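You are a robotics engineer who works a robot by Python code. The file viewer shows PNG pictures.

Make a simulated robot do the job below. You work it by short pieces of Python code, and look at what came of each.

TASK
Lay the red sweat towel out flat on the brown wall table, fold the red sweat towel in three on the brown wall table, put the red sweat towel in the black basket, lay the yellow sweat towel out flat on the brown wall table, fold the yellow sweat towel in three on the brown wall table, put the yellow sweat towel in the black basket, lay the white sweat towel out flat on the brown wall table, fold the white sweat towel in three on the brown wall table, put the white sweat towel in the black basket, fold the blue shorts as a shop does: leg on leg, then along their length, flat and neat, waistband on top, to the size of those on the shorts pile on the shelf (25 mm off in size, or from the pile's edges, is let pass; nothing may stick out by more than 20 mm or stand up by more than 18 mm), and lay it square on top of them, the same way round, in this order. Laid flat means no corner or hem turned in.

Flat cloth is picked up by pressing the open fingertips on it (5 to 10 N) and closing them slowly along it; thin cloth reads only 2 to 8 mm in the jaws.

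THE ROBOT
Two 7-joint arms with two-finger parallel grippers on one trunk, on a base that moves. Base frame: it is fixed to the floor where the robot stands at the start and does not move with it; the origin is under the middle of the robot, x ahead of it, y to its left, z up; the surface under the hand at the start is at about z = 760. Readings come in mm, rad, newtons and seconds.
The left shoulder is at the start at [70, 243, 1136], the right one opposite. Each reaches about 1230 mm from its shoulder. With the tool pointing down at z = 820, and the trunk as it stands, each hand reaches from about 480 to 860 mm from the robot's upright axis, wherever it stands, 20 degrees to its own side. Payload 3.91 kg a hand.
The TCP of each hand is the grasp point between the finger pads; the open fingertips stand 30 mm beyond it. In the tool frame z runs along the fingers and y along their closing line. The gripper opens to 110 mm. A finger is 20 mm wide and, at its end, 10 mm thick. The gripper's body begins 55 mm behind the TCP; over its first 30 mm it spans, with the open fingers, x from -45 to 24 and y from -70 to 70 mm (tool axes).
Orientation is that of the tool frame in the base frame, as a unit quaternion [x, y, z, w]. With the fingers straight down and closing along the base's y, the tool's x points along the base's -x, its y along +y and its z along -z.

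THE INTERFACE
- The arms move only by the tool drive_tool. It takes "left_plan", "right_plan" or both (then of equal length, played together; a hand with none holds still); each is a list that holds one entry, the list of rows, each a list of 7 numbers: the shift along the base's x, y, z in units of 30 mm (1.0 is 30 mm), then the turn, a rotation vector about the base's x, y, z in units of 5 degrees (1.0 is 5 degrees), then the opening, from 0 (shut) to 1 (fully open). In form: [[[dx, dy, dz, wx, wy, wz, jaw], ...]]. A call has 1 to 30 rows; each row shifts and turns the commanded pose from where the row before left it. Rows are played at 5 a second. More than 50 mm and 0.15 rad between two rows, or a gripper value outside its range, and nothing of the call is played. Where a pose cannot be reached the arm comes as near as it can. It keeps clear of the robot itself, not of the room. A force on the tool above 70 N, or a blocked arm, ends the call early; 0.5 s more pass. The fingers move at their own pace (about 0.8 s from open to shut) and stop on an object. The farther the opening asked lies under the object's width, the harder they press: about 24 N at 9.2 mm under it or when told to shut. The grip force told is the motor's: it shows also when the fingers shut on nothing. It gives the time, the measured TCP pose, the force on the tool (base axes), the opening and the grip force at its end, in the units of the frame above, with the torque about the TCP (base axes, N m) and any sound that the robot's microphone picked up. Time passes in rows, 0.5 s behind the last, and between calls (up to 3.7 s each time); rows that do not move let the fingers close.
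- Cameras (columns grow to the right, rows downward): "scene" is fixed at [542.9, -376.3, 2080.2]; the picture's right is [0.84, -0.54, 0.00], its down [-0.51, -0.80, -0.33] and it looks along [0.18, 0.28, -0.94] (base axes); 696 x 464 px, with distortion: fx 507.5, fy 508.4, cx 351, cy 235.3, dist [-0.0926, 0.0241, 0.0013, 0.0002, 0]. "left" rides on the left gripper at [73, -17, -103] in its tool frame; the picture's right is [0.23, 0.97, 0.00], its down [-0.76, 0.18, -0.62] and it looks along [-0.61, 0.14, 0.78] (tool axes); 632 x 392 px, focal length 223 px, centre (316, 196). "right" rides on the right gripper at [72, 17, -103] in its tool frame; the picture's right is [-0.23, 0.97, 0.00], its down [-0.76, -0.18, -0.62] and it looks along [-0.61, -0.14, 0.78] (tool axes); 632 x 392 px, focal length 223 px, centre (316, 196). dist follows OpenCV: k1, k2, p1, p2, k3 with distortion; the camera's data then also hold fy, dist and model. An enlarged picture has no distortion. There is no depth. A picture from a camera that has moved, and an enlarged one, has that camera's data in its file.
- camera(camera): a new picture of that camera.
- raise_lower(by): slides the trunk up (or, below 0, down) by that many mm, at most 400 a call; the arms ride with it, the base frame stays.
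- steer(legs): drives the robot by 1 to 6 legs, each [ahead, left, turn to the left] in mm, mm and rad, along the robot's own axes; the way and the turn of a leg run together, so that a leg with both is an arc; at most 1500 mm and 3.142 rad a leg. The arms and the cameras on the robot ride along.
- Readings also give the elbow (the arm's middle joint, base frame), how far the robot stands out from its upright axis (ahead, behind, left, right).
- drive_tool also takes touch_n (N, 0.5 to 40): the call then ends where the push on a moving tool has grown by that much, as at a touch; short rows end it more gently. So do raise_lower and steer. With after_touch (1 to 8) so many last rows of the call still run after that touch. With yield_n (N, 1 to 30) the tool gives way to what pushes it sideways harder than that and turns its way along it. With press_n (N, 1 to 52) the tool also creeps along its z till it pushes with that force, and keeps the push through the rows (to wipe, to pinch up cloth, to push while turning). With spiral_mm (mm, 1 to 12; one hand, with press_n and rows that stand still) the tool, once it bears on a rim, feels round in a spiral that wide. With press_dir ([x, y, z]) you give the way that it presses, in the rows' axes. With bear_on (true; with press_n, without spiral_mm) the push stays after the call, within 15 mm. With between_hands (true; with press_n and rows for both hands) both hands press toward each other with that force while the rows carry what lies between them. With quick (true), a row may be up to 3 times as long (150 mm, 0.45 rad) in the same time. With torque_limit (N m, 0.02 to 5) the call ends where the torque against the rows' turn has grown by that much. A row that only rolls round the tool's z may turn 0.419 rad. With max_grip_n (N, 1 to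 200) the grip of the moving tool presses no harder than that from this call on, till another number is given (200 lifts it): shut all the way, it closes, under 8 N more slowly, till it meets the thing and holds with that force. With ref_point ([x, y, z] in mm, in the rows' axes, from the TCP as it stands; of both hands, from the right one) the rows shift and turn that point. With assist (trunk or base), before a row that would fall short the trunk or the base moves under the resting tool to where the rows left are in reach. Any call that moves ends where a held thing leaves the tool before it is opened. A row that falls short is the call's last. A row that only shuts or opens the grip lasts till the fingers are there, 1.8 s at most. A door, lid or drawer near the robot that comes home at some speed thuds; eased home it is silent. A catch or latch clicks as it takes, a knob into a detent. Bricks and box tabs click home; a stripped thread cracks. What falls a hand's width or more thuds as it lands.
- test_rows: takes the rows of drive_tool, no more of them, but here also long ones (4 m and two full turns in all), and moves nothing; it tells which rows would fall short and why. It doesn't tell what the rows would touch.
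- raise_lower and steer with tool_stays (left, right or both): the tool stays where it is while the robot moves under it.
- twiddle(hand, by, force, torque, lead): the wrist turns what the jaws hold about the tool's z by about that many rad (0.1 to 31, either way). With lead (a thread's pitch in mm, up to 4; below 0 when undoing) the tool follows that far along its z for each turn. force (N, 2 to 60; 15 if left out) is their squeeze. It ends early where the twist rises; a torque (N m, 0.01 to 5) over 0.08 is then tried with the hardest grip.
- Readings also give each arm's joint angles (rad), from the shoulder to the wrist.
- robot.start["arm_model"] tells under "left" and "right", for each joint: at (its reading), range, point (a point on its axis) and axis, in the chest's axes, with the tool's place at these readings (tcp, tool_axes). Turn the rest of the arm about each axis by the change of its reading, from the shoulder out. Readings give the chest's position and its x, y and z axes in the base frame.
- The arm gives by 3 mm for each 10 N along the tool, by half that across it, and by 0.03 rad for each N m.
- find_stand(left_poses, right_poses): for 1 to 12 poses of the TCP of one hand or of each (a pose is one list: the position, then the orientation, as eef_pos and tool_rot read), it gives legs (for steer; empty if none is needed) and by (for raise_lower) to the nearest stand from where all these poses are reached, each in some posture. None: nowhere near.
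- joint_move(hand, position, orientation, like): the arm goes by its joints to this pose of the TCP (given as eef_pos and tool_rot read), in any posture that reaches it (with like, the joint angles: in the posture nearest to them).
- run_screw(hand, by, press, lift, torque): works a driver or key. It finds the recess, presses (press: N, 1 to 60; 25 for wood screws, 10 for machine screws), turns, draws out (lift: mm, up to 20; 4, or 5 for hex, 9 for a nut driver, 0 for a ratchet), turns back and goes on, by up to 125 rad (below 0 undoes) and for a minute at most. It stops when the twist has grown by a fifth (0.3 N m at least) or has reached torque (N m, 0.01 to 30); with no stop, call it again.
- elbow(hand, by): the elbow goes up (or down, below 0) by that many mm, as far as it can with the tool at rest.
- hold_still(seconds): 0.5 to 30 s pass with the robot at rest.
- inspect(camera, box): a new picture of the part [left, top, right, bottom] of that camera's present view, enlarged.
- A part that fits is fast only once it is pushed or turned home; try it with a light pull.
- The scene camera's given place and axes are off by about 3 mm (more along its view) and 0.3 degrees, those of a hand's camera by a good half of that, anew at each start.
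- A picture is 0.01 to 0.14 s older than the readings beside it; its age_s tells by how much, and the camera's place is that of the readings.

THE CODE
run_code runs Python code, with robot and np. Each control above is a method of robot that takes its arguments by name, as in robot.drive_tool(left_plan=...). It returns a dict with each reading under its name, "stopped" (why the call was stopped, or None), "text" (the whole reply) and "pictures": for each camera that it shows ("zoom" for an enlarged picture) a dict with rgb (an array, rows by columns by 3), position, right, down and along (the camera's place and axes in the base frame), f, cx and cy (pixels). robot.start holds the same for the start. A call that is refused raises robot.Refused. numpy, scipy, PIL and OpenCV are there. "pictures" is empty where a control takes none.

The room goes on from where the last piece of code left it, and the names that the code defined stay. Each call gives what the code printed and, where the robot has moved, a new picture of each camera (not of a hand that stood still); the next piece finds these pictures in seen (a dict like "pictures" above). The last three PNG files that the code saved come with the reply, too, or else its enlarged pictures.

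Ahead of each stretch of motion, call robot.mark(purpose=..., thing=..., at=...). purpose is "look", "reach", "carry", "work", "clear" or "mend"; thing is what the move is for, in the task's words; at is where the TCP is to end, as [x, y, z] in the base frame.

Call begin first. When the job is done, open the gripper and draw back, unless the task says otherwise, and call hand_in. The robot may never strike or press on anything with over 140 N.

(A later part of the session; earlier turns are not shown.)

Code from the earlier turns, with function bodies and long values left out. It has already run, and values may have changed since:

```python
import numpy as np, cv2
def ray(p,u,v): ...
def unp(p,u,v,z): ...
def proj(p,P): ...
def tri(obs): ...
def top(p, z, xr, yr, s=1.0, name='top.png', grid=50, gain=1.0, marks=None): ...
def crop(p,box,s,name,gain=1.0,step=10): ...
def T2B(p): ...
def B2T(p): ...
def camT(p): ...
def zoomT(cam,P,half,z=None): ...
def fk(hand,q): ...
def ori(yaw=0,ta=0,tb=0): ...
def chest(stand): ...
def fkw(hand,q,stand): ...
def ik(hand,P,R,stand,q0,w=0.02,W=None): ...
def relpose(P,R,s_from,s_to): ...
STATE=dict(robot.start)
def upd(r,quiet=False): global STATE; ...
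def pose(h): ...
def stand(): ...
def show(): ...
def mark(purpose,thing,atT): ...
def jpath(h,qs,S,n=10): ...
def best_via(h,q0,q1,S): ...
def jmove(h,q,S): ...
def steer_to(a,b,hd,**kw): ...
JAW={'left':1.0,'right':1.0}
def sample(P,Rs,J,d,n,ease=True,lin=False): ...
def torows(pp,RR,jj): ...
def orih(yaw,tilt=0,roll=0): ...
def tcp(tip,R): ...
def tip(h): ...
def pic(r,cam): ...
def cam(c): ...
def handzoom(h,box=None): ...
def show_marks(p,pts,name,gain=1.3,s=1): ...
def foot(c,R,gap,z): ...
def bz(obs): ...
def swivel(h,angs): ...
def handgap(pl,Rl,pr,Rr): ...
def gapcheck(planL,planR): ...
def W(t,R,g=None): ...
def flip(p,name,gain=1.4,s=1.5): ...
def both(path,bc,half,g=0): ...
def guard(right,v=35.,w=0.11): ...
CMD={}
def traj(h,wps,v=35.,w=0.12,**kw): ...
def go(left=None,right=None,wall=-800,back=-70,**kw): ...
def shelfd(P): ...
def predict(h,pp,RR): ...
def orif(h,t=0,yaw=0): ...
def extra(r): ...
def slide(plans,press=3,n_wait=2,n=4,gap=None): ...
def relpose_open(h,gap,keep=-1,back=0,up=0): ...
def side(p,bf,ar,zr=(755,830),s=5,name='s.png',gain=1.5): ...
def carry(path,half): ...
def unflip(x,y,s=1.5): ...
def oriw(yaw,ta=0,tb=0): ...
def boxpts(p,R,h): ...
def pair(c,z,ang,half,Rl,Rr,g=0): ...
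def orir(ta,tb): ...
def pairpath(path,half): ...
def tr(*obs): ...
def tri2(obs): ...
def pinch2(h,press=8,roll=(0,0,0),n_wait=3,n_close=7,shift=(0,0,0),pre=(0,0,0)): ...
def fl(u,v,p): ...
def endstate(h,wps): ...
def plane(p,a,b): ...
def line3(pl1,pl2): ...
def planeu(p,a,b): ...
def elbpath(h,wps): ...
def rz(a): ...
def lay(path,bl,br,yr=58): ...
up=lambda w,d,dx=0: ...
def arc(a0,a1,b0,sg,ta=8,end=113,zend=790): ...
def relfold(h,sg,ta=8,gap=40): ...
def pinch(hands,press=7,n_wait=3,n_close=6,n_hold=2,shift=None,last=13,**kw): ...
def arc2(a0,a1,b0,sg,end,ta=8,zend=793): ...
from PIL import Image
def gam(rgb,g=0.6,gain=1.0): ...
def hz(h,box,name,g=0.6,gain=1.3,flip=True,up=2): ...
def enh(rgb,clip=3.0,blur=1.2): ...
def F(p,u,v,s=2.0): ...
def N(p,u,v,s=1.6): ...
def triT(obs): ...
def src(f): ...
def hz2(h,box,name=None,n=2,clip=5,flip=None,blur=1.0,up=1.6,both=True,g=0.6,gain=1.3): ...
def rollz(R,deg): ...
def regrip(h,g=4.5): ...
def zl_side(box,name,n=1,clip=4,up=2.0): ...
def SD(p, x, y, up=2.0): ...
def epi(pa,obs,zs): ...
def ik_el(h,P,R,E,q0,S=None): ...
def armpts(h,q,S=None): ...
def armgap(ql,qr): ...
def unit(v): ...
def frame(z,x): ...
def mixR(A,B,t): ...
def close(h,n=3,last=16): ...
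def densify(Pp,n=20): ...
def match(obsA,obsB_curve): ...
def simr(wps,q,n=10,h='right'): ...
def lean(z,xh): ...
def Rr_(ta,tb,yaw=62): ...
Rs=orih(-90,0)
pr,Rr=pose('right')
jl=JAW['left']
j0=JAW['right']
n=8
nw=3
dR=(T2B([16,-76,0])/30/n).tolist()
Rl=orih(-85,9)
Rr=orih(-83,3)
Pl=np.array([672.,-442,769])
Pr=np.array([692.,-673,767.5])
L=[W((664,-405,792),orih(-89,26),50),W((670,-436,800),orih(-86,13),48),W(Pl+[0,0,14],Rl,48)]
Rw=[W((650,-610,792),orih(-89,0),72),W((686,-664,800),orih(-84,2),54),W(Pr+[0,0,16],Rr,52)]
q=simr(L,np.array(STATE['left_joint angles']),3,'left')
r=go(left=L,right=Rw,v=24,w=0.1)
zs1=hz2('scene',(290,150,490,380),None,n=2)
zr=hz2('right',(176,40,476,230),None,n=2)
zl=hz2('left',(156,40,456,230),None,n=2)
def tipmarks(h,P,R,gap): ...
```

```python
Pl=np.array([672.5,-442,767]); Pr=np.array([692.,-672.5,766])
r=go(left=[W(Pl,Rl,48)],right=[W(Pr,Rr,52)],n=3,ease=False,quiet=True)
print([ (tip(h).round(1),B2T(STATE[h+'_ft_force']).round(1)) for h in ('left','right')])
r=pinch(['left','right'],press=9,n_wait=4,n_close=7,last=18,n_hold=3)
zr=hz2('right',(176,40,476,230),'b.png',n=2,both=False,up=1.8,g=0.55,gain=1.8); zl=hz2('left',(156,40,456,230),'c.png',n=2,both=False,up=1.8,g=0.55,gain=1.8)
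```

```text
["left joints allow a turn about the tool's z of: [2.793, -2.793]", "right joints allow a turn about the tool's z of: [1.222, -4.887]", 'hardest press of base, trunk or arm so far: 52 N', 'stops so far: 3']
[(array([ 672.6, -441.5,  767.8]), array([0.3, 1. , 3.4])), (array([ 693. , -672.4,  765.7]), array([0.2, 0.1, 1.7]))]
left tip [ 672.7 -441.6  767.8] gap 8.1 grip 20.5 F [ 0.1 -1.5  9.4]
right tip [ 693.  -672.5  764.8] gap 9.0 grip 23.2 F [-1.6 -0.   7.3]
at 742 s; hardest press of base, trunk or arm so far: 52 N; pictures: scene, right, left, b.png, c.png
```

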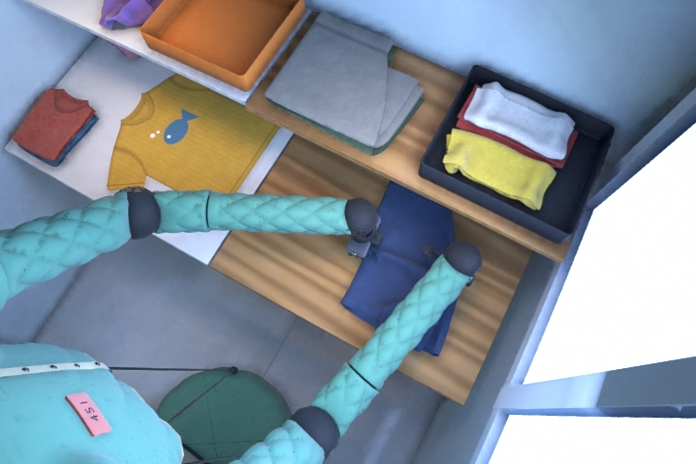

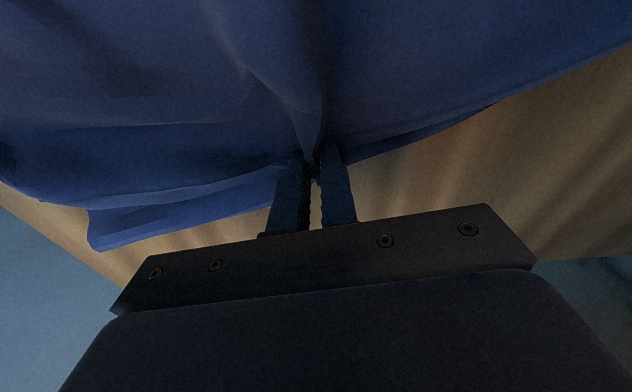

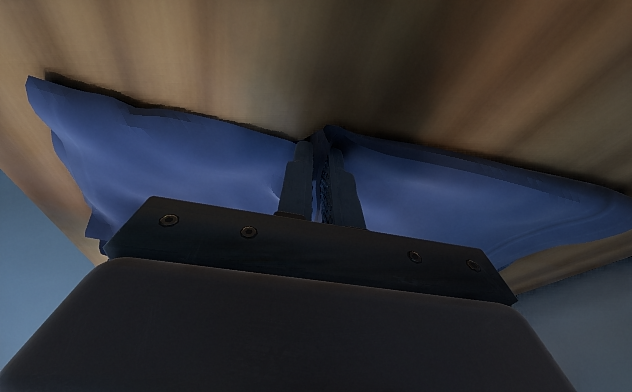

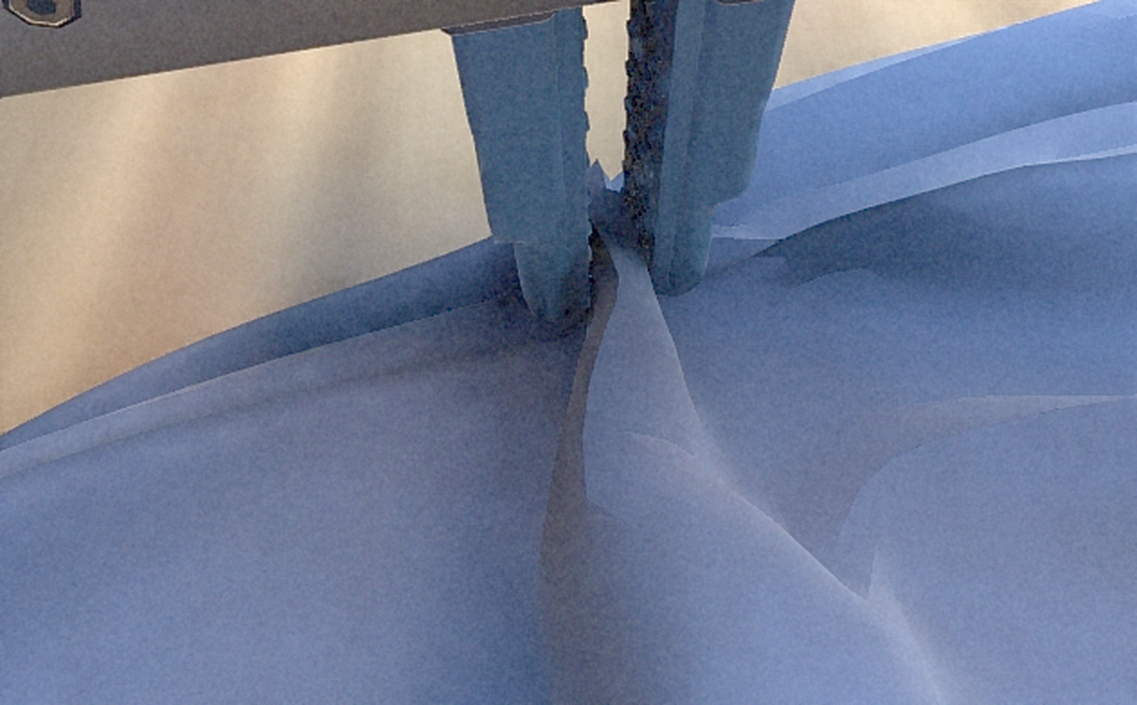

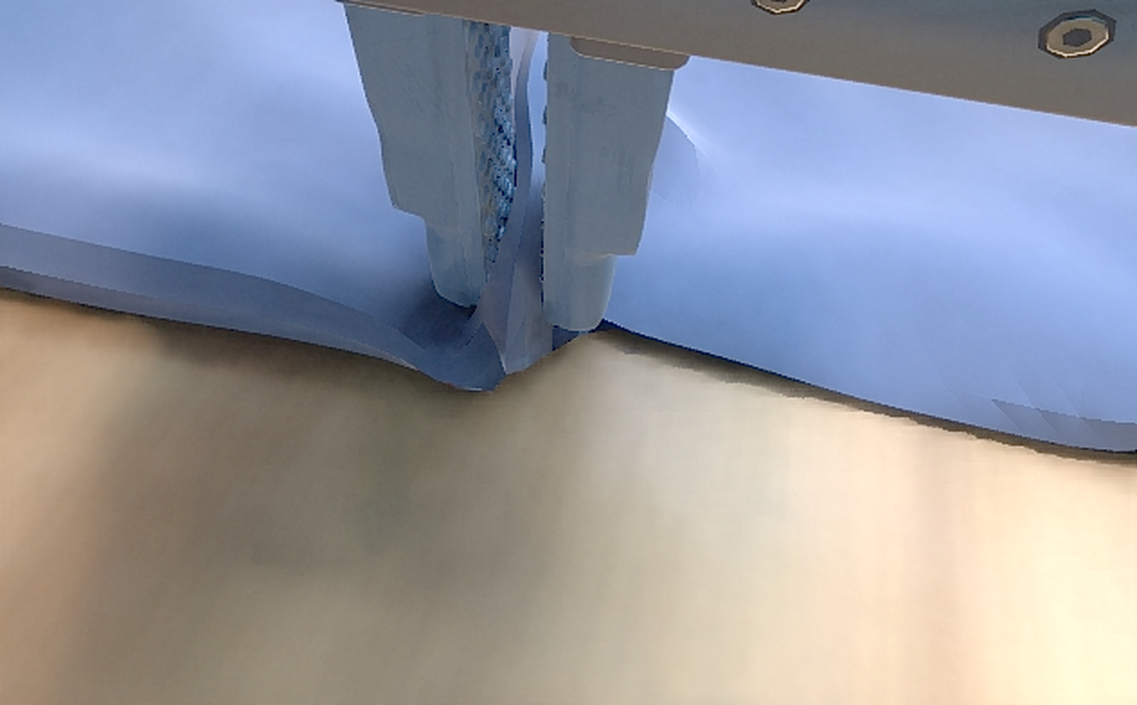

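```python
import inspect as _i
show()
```

```text
t 741.9 stopped None stand [ -41.9 -231.6   -7.5 1466.6]
  l tcp [ 672.3 -436.8  797.4] z [ 0.01 -0.16 -0.99] y [ 1.    0.08 -0.  ] gap 8.1 g 20.5 F [ 0.1 -1.5  9.4] elb [ 407.   26. 1051.] q [ 0.66  0.2  -1.13  1.35  0.72 -1.36 -0.4 ]
  r tcp [ 692.7 -670.9  794.8] z [ 0.01 -0.05 -1.  ] y [0.99 0.12 0.  ] gap 9.0 g 23.2 F [-1.6 -0.   7.3] elb [ 190. -543.  964.] q [ 0.31  0.06  0.09  1.39 -0.02 -1.67  1.22]
at 742 s; hardest press of base, trunk or arm so far: 52 N; pictures: none, as the robot has not moved
```

```python
ps=hz2('scene',(150,60,450,330),'s0.png',both=False,up=1.3)
pl=hz2('left',(0,0,632,392),'l0.png',both=False,up=1.5)
pr=hz2('right',(0,0,632,392),'r0.png',both=False,up=1.5)
```

```text
at 742 s; hardest press of base, trunk or arm so far: 52 N; pictures: s0.png, l0.png, r0.png
```

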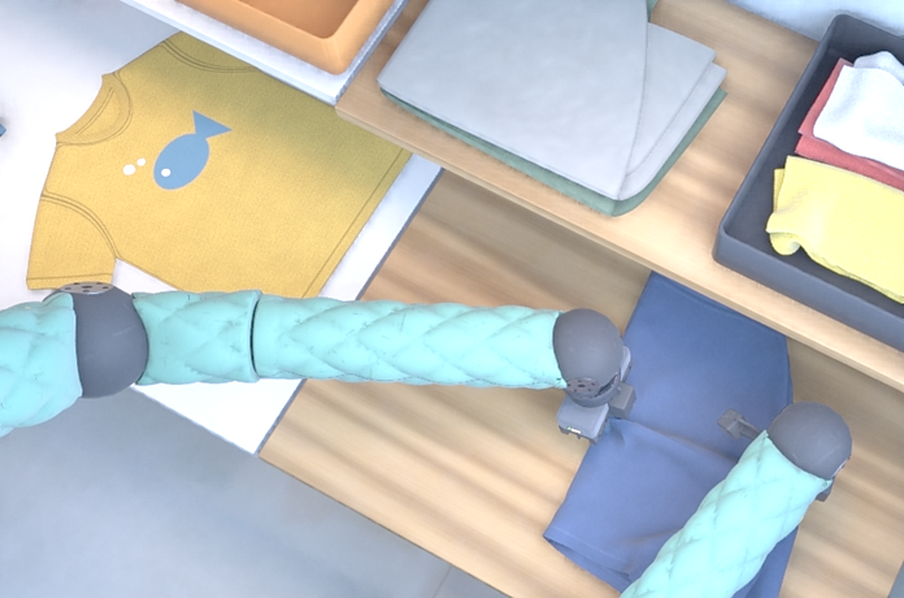

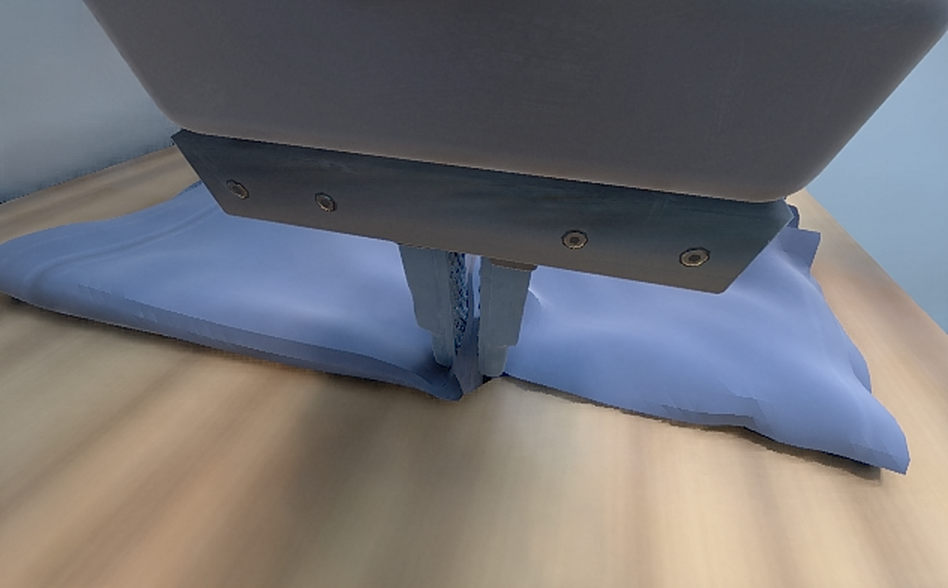

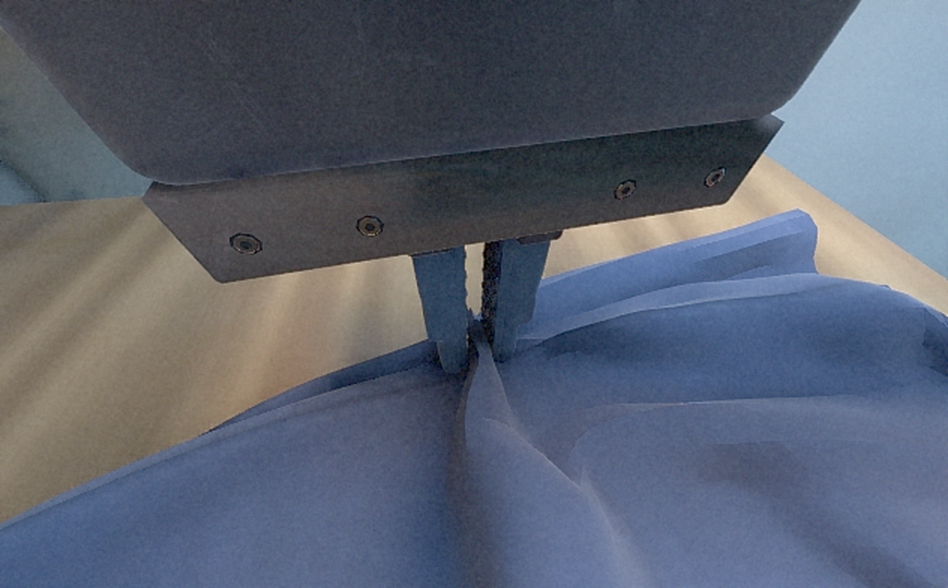

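```python
print(tip('left').round(1),tip('right').round(1))
RL=ori(-86,6,-8); RR=ori(-85,6,-3)
print(RL.round(2), pose('left')[1].round(2))
print(RR.round(2), pose('right')[1].round(2))
L=[W((670,-441.6,800),ori(-85.5,2,-9),0),W((660,-441,850),RL,0)]
Rr=[W((688,-672.5,798),ori(-84,2,-3),0),W((674,-672.5,850),RR,0)]
go(left=L,right=Rr,v=20,dry=True)
```

```text
[ 672.7 -441.6  767.8] [ 693.  -672.5  764.8]
[[-0.06  0.99  0.1 ]
 [ 0.99  0.08 -0.14]
 [-0.15  0.09 -0.98]] [[-0.08  1.    0.01]
 [ 0.98  0.08 -0.16]
 [-0.16 -0.   -0.99]]
[[-0.08  0.99  0.1 ]
 [ 0.99  0.09 -0.05]
 [-0.06  0.1  -0.99]] [[-0.12  0.99  0.01]
 [ 0.99  0.12 -0.05]
 [-0.05  0.   -1.  ]]
right arm reaches b -697 elbow a [198. 195. 191. 186. 182. 177.]
left q min [ 0.66  0.21 -1.13  1.34  0.67 -1.46 -0.42] max [ 0.69  0.25 -1.12  1.53  0.74 -1.36 -0.32] err [0. 0.] elbow end [ 422.   56. 1066.] arm-shelf gap 50 lowest body z 854
right q min [ 0.28  0.04  0.08  1.38 -0.03 -1.76  1.23] max [ 0.32  0.05  0.11  1.6  -0.02 -1.68  1.24] err [0. 0.] elbow end [ 177. -530.  957.] arm-shelf gap 35 lowest body z 854
rows 7
every row is in reach
at 742 s; hardest press of base, trunk or arm so far: 52 N; pictures: scene
```

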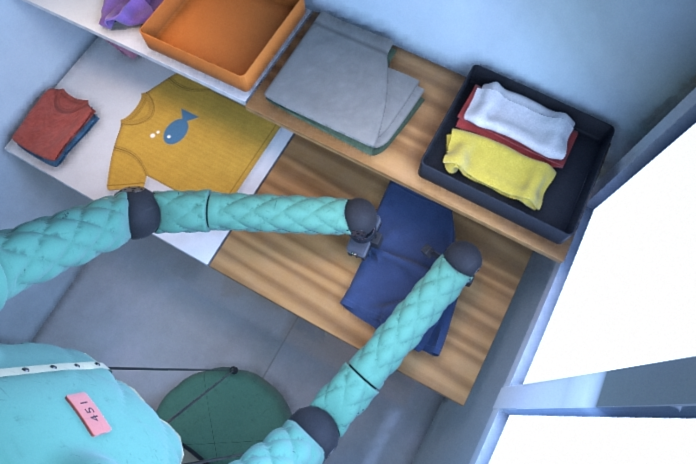

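```python
mark('carry','blue shorts',(667,-557,880))
go(left=L,right=Rr,v=20)
pl=hz2('left',(0,0,632,392),'l0.png',both=False,up=1.5)
pr=hz2('right',(0,0,632,392),'r0.png',both=False,up=1.5)
ps=hz2('scene',(300,150,520,380),'s0.png',both=False,up=1.3)
```

```text
t 743.8 stopped None stand [ -41.9 -231.6   -7.5 1466.5]
  l tcp [ 657.1 -436.7  875. ] z [ 0.1  -0.13 -0.99] y [0.99 0.08 0.09] gap 5.9 g 15.0 F [ 0.7 -0.3 -0.1] elb [ 418.   48. 1063.] q [ 0.68  0.24 -1.14  1.54  0.65 -1.48 -0.3 ]
  r tcp [ 671.2 -670.7  876.4] z [ 0.1  -0.06 -0.99] y [0.99 0.09 0.09] gap 8.7 g 23.9 F [ 0.2  0.4 -0.4] elb [ 167. -534.  954.] q [ 0.26  0.04  0.12  1.63 -0.02 -1.76  1.22]
["left joints allow a turn about the tool's z of: [3.142, -2.618]", "right joints allow a turn about the tool's z of: [0.873, -5.061]", 'hardest press of base, trunk or arm so far: 52 N', 'stops so far: 3']
at 744 s; hardest press of base, trunk or arm so far: 52 N; pictures: scene, right, left, l0.png, r0.png, s0.png
```

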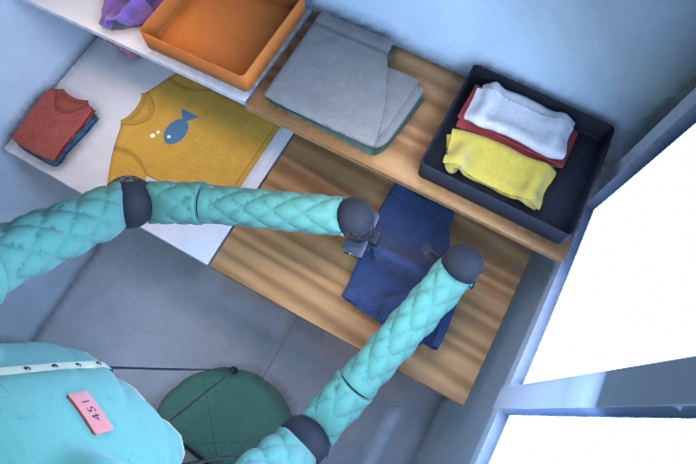

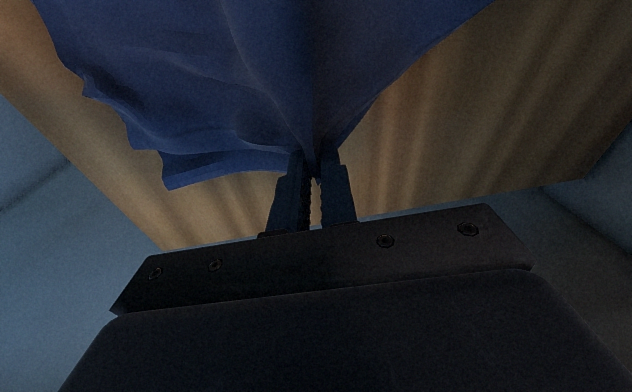

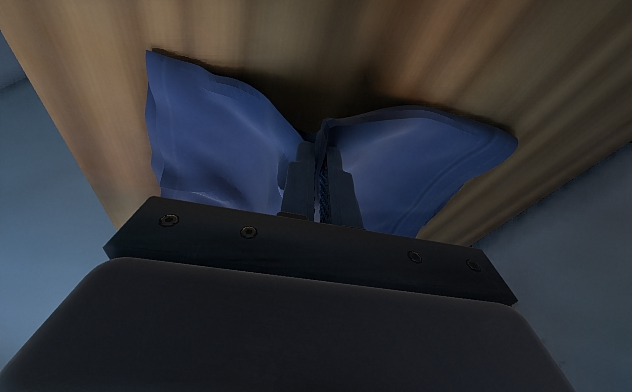

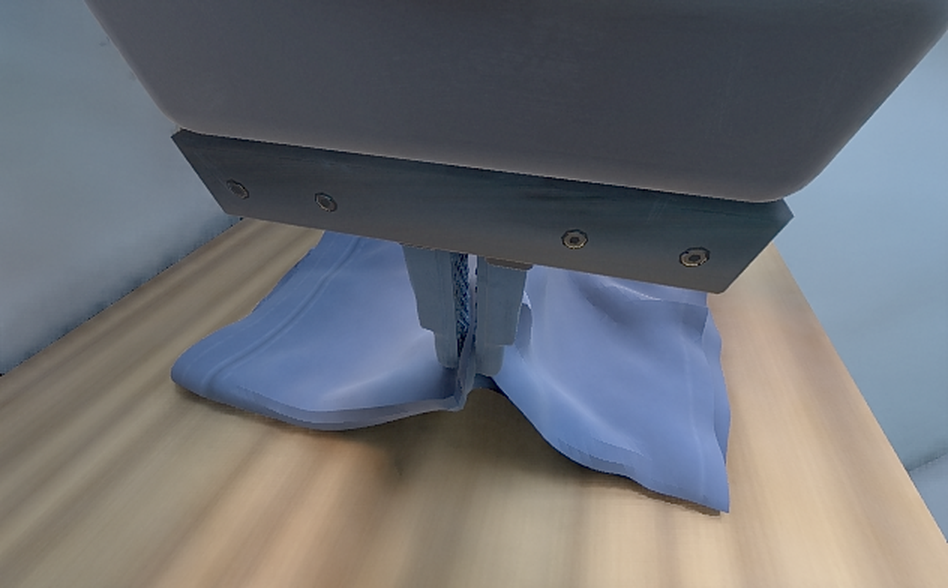

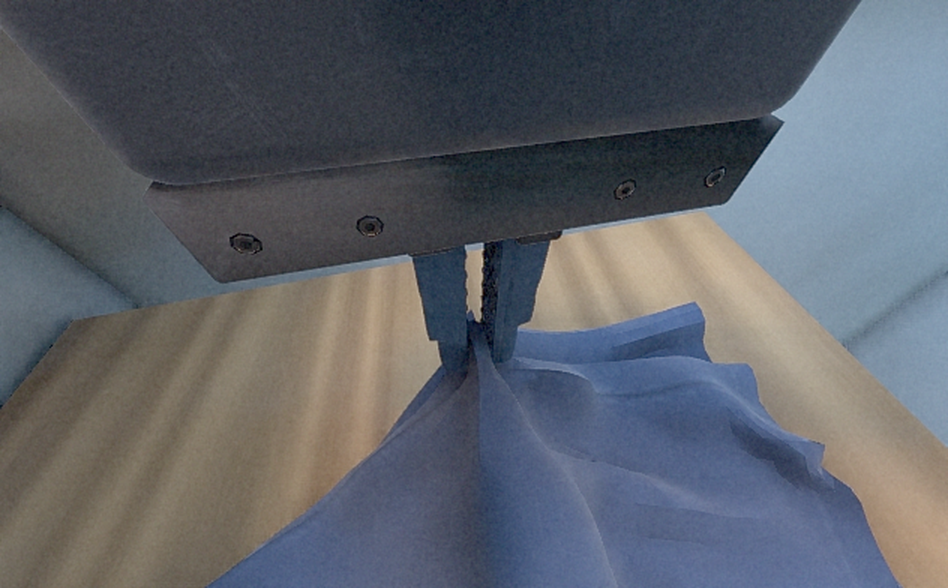

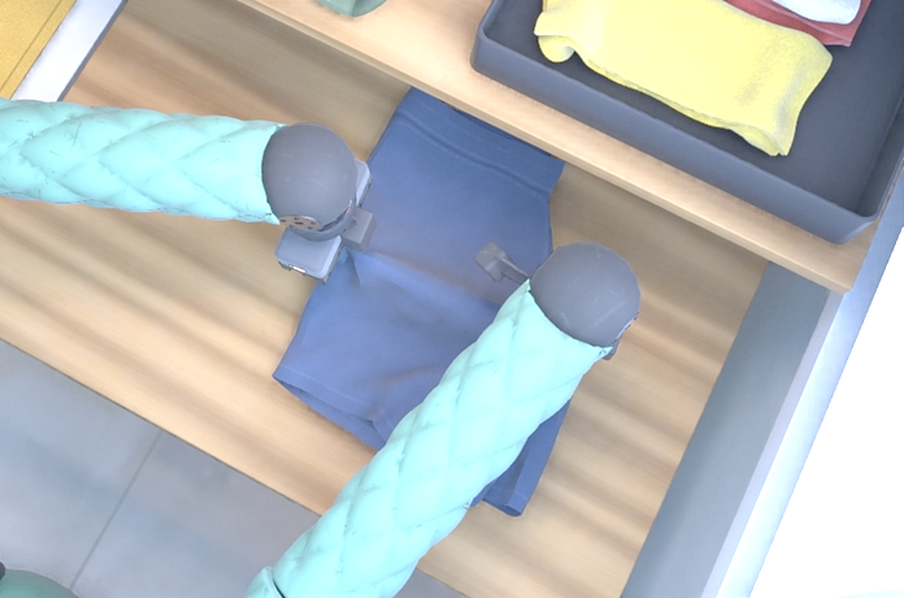

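```python
pr=hz2('right',(215,110,375,230),'r0.png',n=4,both=True,up=1.4)
pl=hz2('left',(240,70,400,190),'l0.png',n=4,both=True,up=1.4)
ps=hz2('scene',(395,235,495,365),'s0.png',both=False,up=1.6)
```

```text
at 744 s; hardest press of base, trunk or arm so far: 52 N; pictures: r0.png, l0.png, s0.png
```

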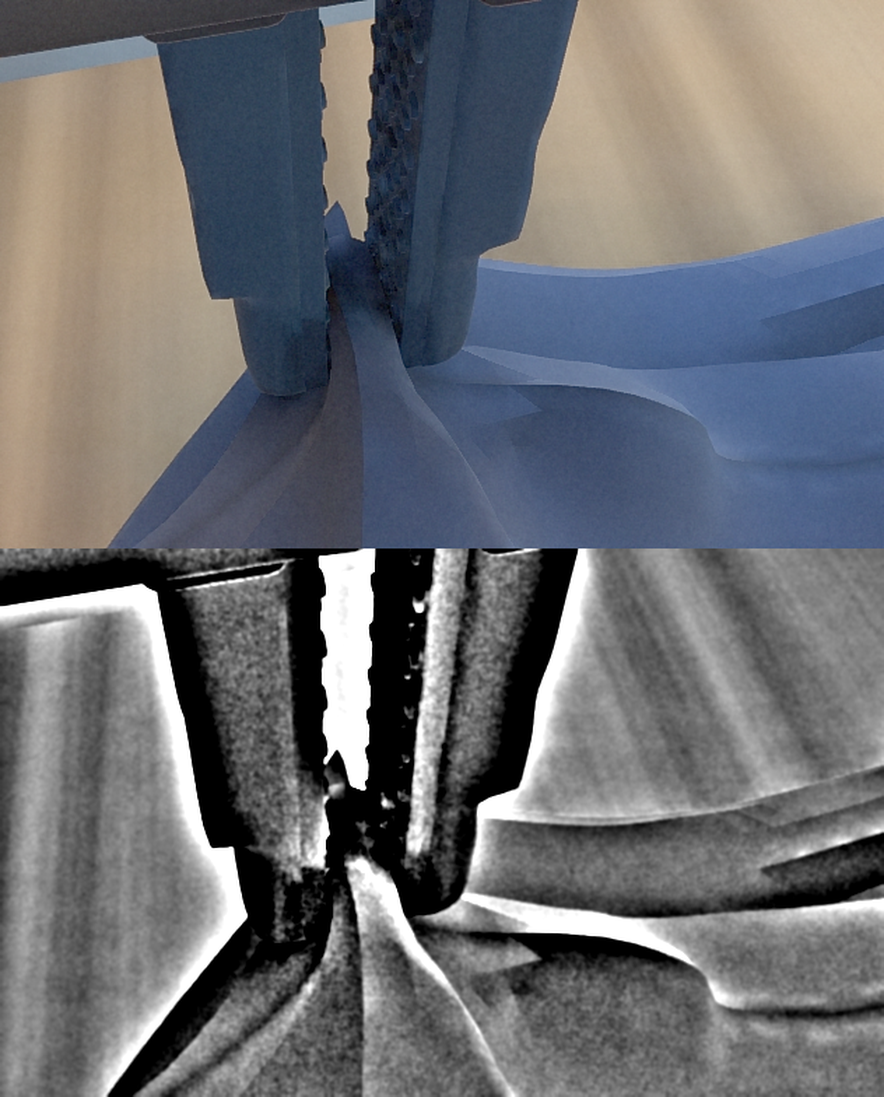

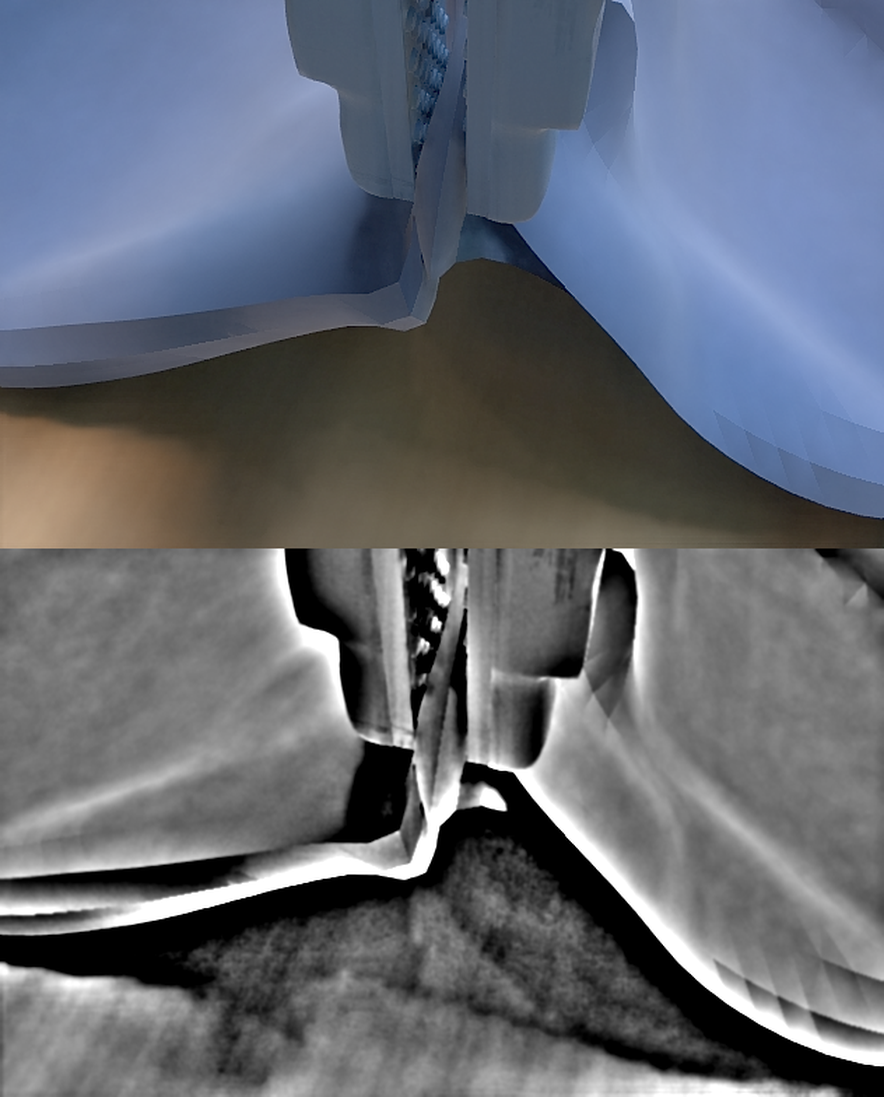

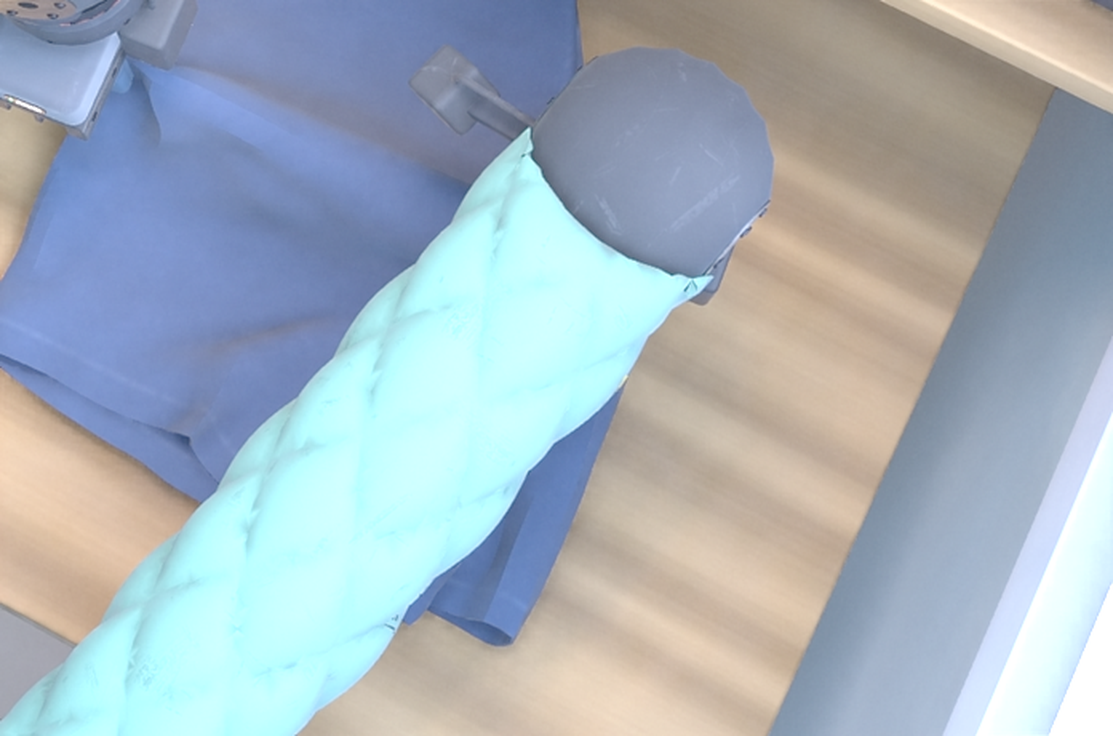

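```python
pr=hz2('right',(130,90,400,260),'r0.png',n=3,both=False,up=1.6)
ps=hz2('scene',(395,235,495,365),None)
a=top(pr,764,(420,800),(-820,-600),2,'t1.png',grid=50,gain=1.6)
b=top(ps,764,(420,800),(-820,-600),2,'t2.png',grid=50,gain=1.3)
Image.fromarray(np.hstack([np.array(Image.open('t1.png')),np.array(Image.open('t2.png'))])).save('t3.png')
import os; os.remove('t1.png'); os.remove('t2.png')
print(pr['position'])
```

```text
[ 671.46 -591.92  976.  ]
at 744 s; hardest press of base, trunk or arm so far: 52 N; pictures: r0.png, t3.png
```

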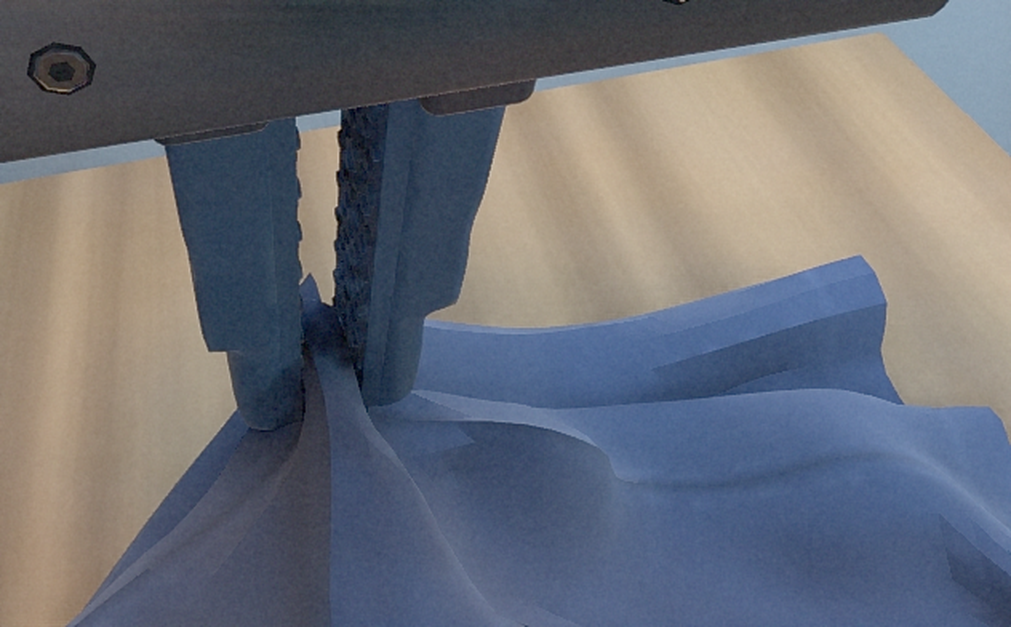

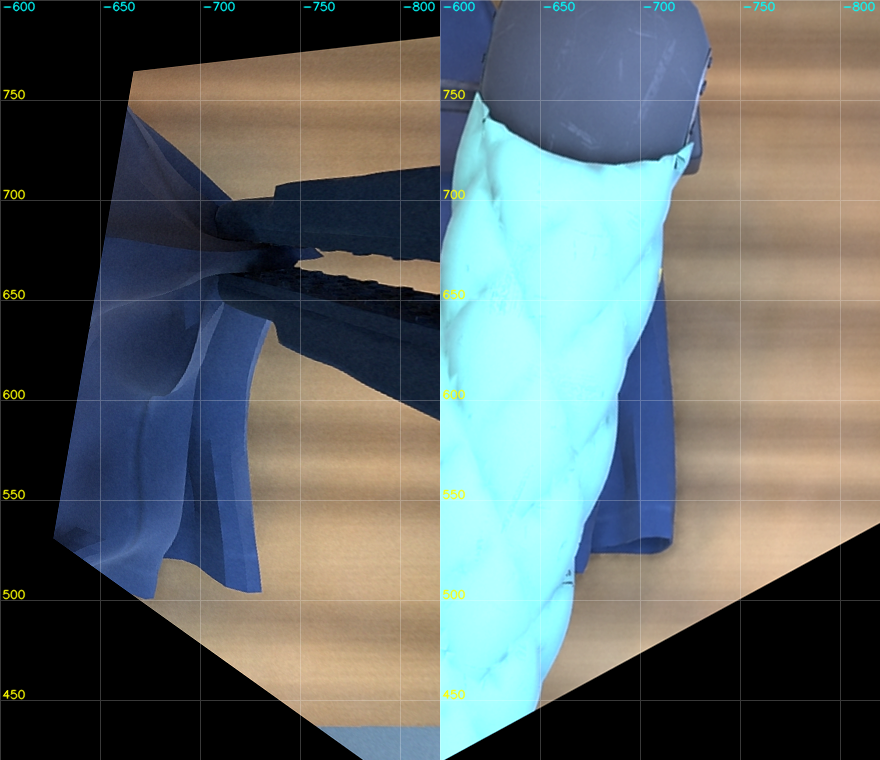

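```python
def OL(ta,tb=-6,yaw=-90): return ori(yaw,ta,tb)
def wps(lst): 
    return [W(l[0],l[1],0) for l in lst]
Lw=wps([((642,-441,940),ori(-87,18,-6)),((632,-425,1050),ori(-89,30,-4)),((640,-300,1250),ori(-90,50,-2)),((700,-170,1400),ori(-90,64,0)),((790,-132,1425),ori(-90,68,0))])
Rw=wps([((650,-673,940),ori(-87,18,-2)),((634,-657,1050),ori(-89,30,0)),((640,-532,1250),ori(-90,50,0)),((700,-402,1400),ori(-90,64,0)),((790,-364,1425),ori(-90,68,0))])
ql=simr(Lw,np.array(STATE['left_joint angles']),14,'left'); print()
qr=simr(Rw,np.array(STATE['right_joint angles']),14,'right')
print(armgap(ql,qr)); gapcheck(Lw,Rw)
print(robot.start['arm_model']['left'])
```

```text
[ 0.7   0.28 -1.15  1.66  0.57 -1.53 -0.25] 0.0 elb [ 428.   68. 1073.] wr [ 598. -401. 1117.] shelf 68
[ 0.73  0.29 -1.17  1.78  0.49 -1.6  -0.2 ] 0.0 elb [ 438.   73. 1085.] wr [ 565. -405. 1162.] shelf 73
[ 0.77  0.3  -1.19  1.88  0.43 -1.68 -0.17] 0.0 elb [ 452.   79. 1100.] wr [ 538. -402. 1207.] shelf 84
[ 0.81  0.32 -1.2   1.96  0.38 -1.75 -0.16] 0.0 elb [ 467.   86. 1118.] wr [ 518. -395. 1249.] shelf 105
[ 0.85  0.35 -1.19  2.04  0.35 -1.8  -0.16] 0.0 elb [ 479.   99. 1137.] wr [ 505. -377. 1287.] shelf 138
[ 0.89  0.39 -1.18  2.12  0.33 -1.85 -0.17] 0.0 elb [ 489.  122. 1157.] wr [ 492. -350. 1323.] shelf 177
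[ 0.93  0.45 -1.16  2.2   0.32 -1.88 -0.19] 0.0 elb [ 496.  149. 1179.] wr [ 481. -319. 1356.] shelf 199
[ 0.97  0.51 -1.14  2.27  0.3  -1.9  -0.21] 0.0 elb [ 500.  178. 1203.] wr [ 470. -287. 1387.] shelf 202
[ 1.    0.56 -1.1   2.33  0.31 -1.91 -0.24] 0.0 elb [ 502.  206. 1227.] wr [ 465. -255. 1419.] shelf 210
[ 1.04  0.63 -1.05  2.37  0.33 -1.9  -0.28] 0.0 elb [ 500.  238. 1255.] wr [ 469. -221. 1453.] shelf 225
[ 1.08  0.7  -1.    2.38  0.35 -1.85 -0.32] 0.0 elb [ 492.  272. 1281.] wr [ 480. -187. 1481.] shelf 245
[ 1.1   0.77 -0.97  2.37  0.35 -1.79 -0.36] 0.0 elb [ 480.  301. 1300.] wr [ 496. -158. 1498.] shelf 266
[ 1.11  0.81 -0.95  2.31  0.35 -1.69 -0.39] 0.0 elb [ 469.  321. 1311.] wr [ 529. -136. 1507.] shelf 281
[ 1.11  0.83 -0.94  2.21  0.33 -1.57 -0.44] 0.0 elb [ 465.  329. 1317.] wr [ 581. -118. 1509.] shelf 288

[ 0.23  0.03  0.14  1.76  0.01 -1.77  1.23] 0.0 elb [ 156. -520.  949.] wr [ 609. -650. 1119.] shelf 60
[ 0.21  0.01  0.17  1.89  0.04 -1.77  1.23] 0.0 elb [ 144. -512.  945.] wr [ 573. -652. 1163.] shelf 67
[ 0.21 -0.01  0.2   2.    0.08 -1.78  1.24] 0.0 elb [ 143. -503.  944.] wr [ 542. -649. 1208.] shelf 79
[ 0.22 -0.03  0.21  2.09  0.1  -1.79  1.25] 0.0 elb [ 151. -492.  946.] wr [ 520. -642. 1249.] shelf 104
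[ 0.24 -0.05  0.19  2.16  0.1  -1.81  1.27] 0.0 elb [ 164. -481.  950.] wr [ 506. -623. 1288.] shelf 138
[ 0.27 -0.08  0.16  2.23  0.07 -1.81  1.3 ] 0.0 elb [ 179. -464.  956.] wr [ 493. -594. 1323.] shelf 177
[ 0.29 -0.12  0.1   2.28  0.03 -1.81  1.33] 0.0 elb [ 195. -445.  962.] wr [ 481. -561. 1356.] shelf 212
[ 0.32 -0.15  0.04  2.33 -0.02 -1.8   1.36] 0.0 elb [ 211. -426.  971.] wr [ 470. -527. 1387.] shelf 241
[ 0.36 -0.19 -0.02  2.35 -0.07 -1.81  1.39] 0.0 elb [ 233. -408.  983.] wr [ 465. -494. 1419.] shelf 262
[ 0.42 -0.22 -0.09  2.35 -0.14 -1.8   1.42] 0.0 elb [ 262. -390. 1002.] wr [ 469. -457. 1453.] shelf 280
[ 0.48 -0.26 -0.15  2.32 -0.19 -1.77  1.46] 0.0 elb [ 288. -372. 1021.] wr [ 480. -421. 1481.] shelf 295
[ 0.52 -0.29 -0.2   2.27 -0.24 -1.71  1.49] 0.0 elb [ 305. -359. 1036.] wr [ 496. -391. 1498.] shelf 302
[ 0.56 -0.31 -0.22  2.19 -0.26 -1.64  1.52] 0.0 elb [ 322. -351. 1051.] wr [ 529. -368. 1507.] shelf 298
[ 0.61 -0.32 -0.22  2.06 -0.26 -1.53  1.55] 0.0 elb [ 343. -349. 1069.] wr [ 581. -350. 1509.] shelf 274
52
hand gaps [62, 61, 61, 61, 60, 59, 58, 57, 56, 55, 54, 53, 52, 52, 52]
{'at': [2.43369, 0.57404, -2.02161, 1.51233, -0.89151, 1.68913, -2.32565], 'range': [[-1.15192, 2.96706], [-0.40143, 2.56563], [-2.56563, 2.56563], [0.03491, 2.51327], [-2.86234, 2.86234], [-2.00713, 2.00713], [-3.00197, 3.00197]], 'point': [[55.5, 153.4, 1.3], [55.5, 240.0, 1.5], [142.7, 327.9, 106.3], [370.4, 504.9, 354.4], [497.2, 411.1, 399.3], [727.4, 165.7, 444.2], [728.8, 165.9, 389.2]], 'axis': [[0.0, -1.0, -0.0022], [-0.768, -0.0014, 0.6405], [-0.5378, -0.5417, -0.6461], [0.5397, 0.3675, -0.7574], [-0.678, 0.723, -0.1324], [0.7273, 0.686, 0.0216], [-0.0256, -0.0044, 0.9997]], 'slides': [False, False, False, False, False, False, False], 'tcp': [732.2, 166.5, 254.3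], 'tool_axes': [[-0.9997, -0.0011, -0.0256], [-0.0012, 1.0, 0.0043], [0.0256, 0.0044, -0.9997]]}
at 744 s; hardest press of base, trunk or arm so far: 52 N; pictures: none, as the robot has not moved
```

```python
mark('carry','blue shorts',(762,-248,1436))
go(left=Lw,right=Rw,v=32,tail=2)
pl=hz2('left',(0,0,632,392),'l0.png',both=False,up=1.5)
pr=hz2('right',(0,0,632,392),'r0.png',both=False,up=1.5)
ps=hz2('scene',(180,0,440,220),'s0.png',both=False,up=1.5)
```

```text
t 750.7 stopped None stand [ -41.9 -231.6   -7.5 1466.5]
  l tcp [ 761.8 -131.1 1432.2] z [ 0.93  0.01 -0.37] y [0.37 0.   0.93] gap 5.9 g 14.6 F [-1.  -0.   1.2] elb [ 471.  321. 1323.] q [ 1.14  0.82 -0.97  2.24  0.32 -1.62 -0.41]
  r tcp [ 761.9 -363.5 1433.4] z [ 0.93 -0.   -0.38] y [ 0.38 -0.    0.93] gap 6.4 g 19.3 F [ 0.1  1.1 -0.9] elb [ 357. -443. 1064.] q [ 0.65 -0.14 -0.31  2.11 -0.16 -1.59  1.72]
["left joints allow a turn about the tool's z of: [3.491, -3.665]", "right joints allow a turn about the tool's z of: [0.175, -6.283]", 'hardest press of base, trunk or arm so far: 52 N', 'stops so far: 3']
at 754 s; hardest press of base, trunk or arm so far: 52 N; pictures: scene, right, left, l0.png, r0.png, s0.png
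```

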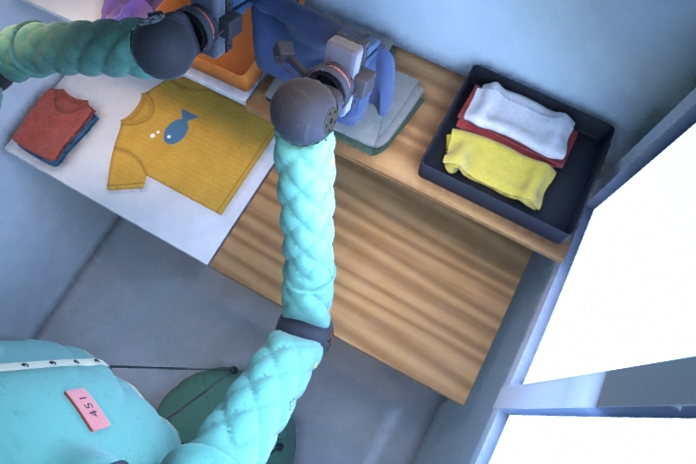

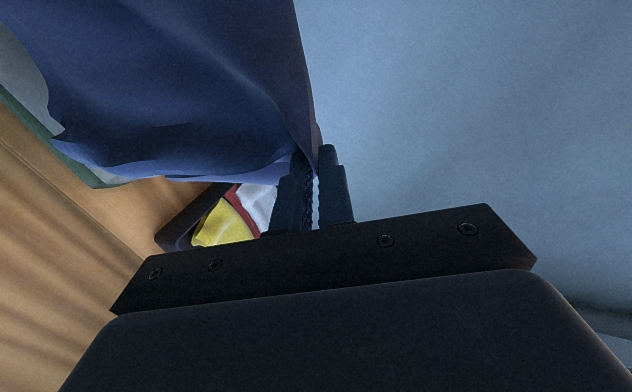

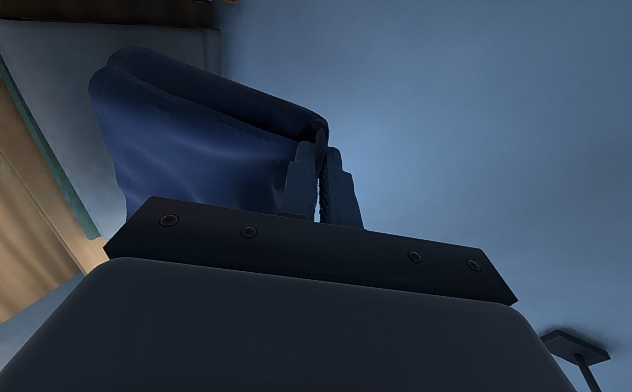

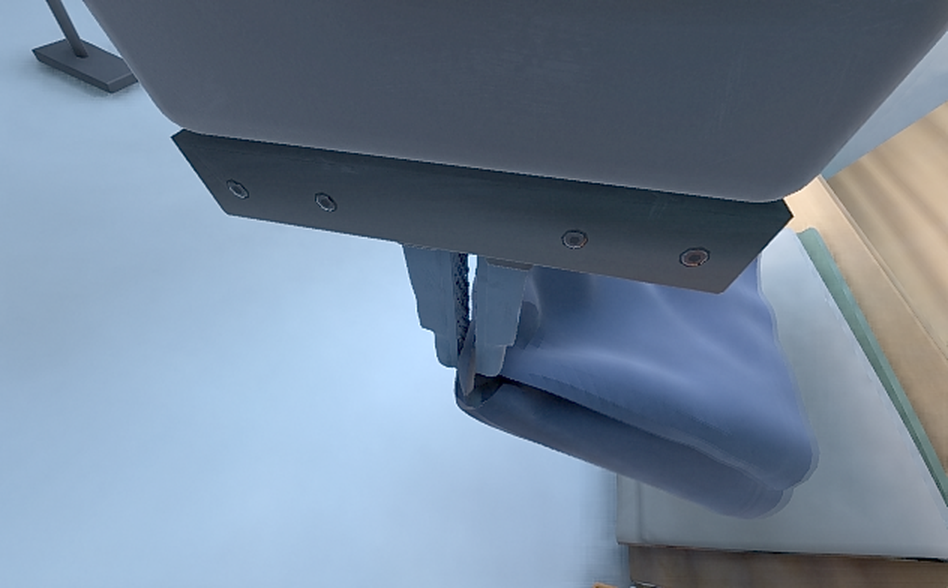

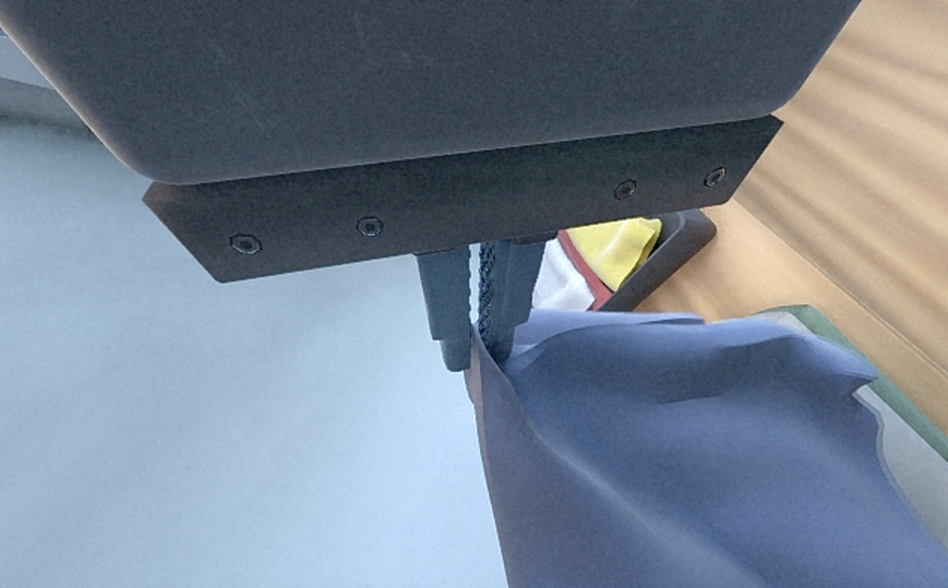

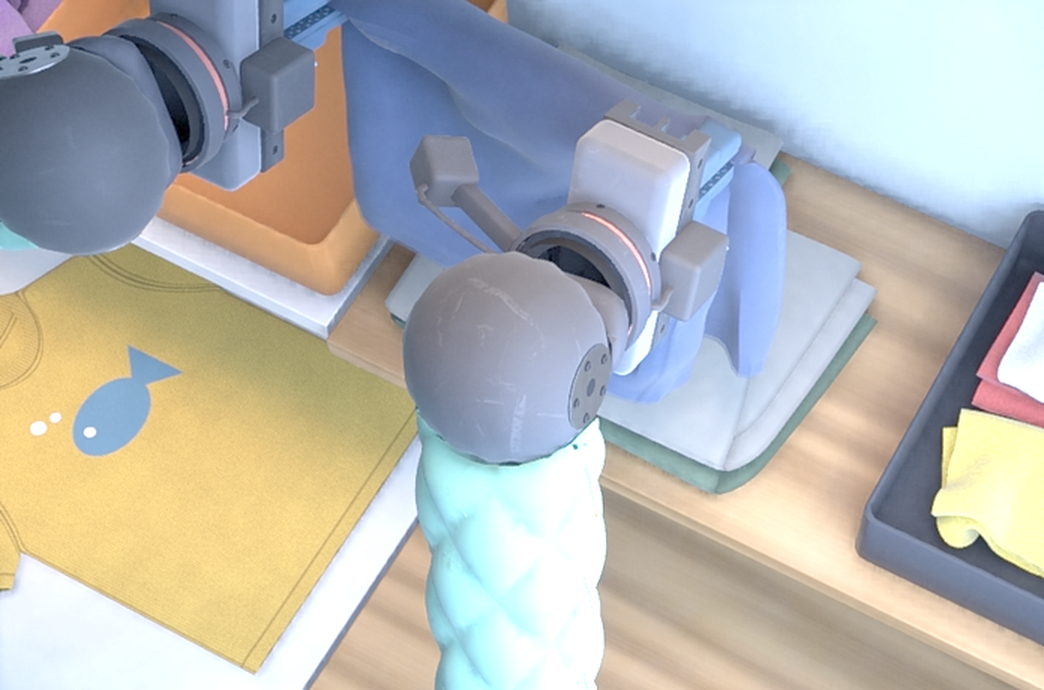

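```python
pr=hz2('right',(20,60,360,240),'r0.png',n=4,both=True,up=1.6)
pl=hz2('left',(70,20,350,230),'l0.png',n=4,both=True,up=1.5)
ps=hz2('scene',(325,10,425,140),'s0.png',n=3,both=True,up=1.3)
```

```text
at 754 s; hardest press of base, trunk or arm so far: 52 N; pictures: r0.png, l0.png, s0.png
```

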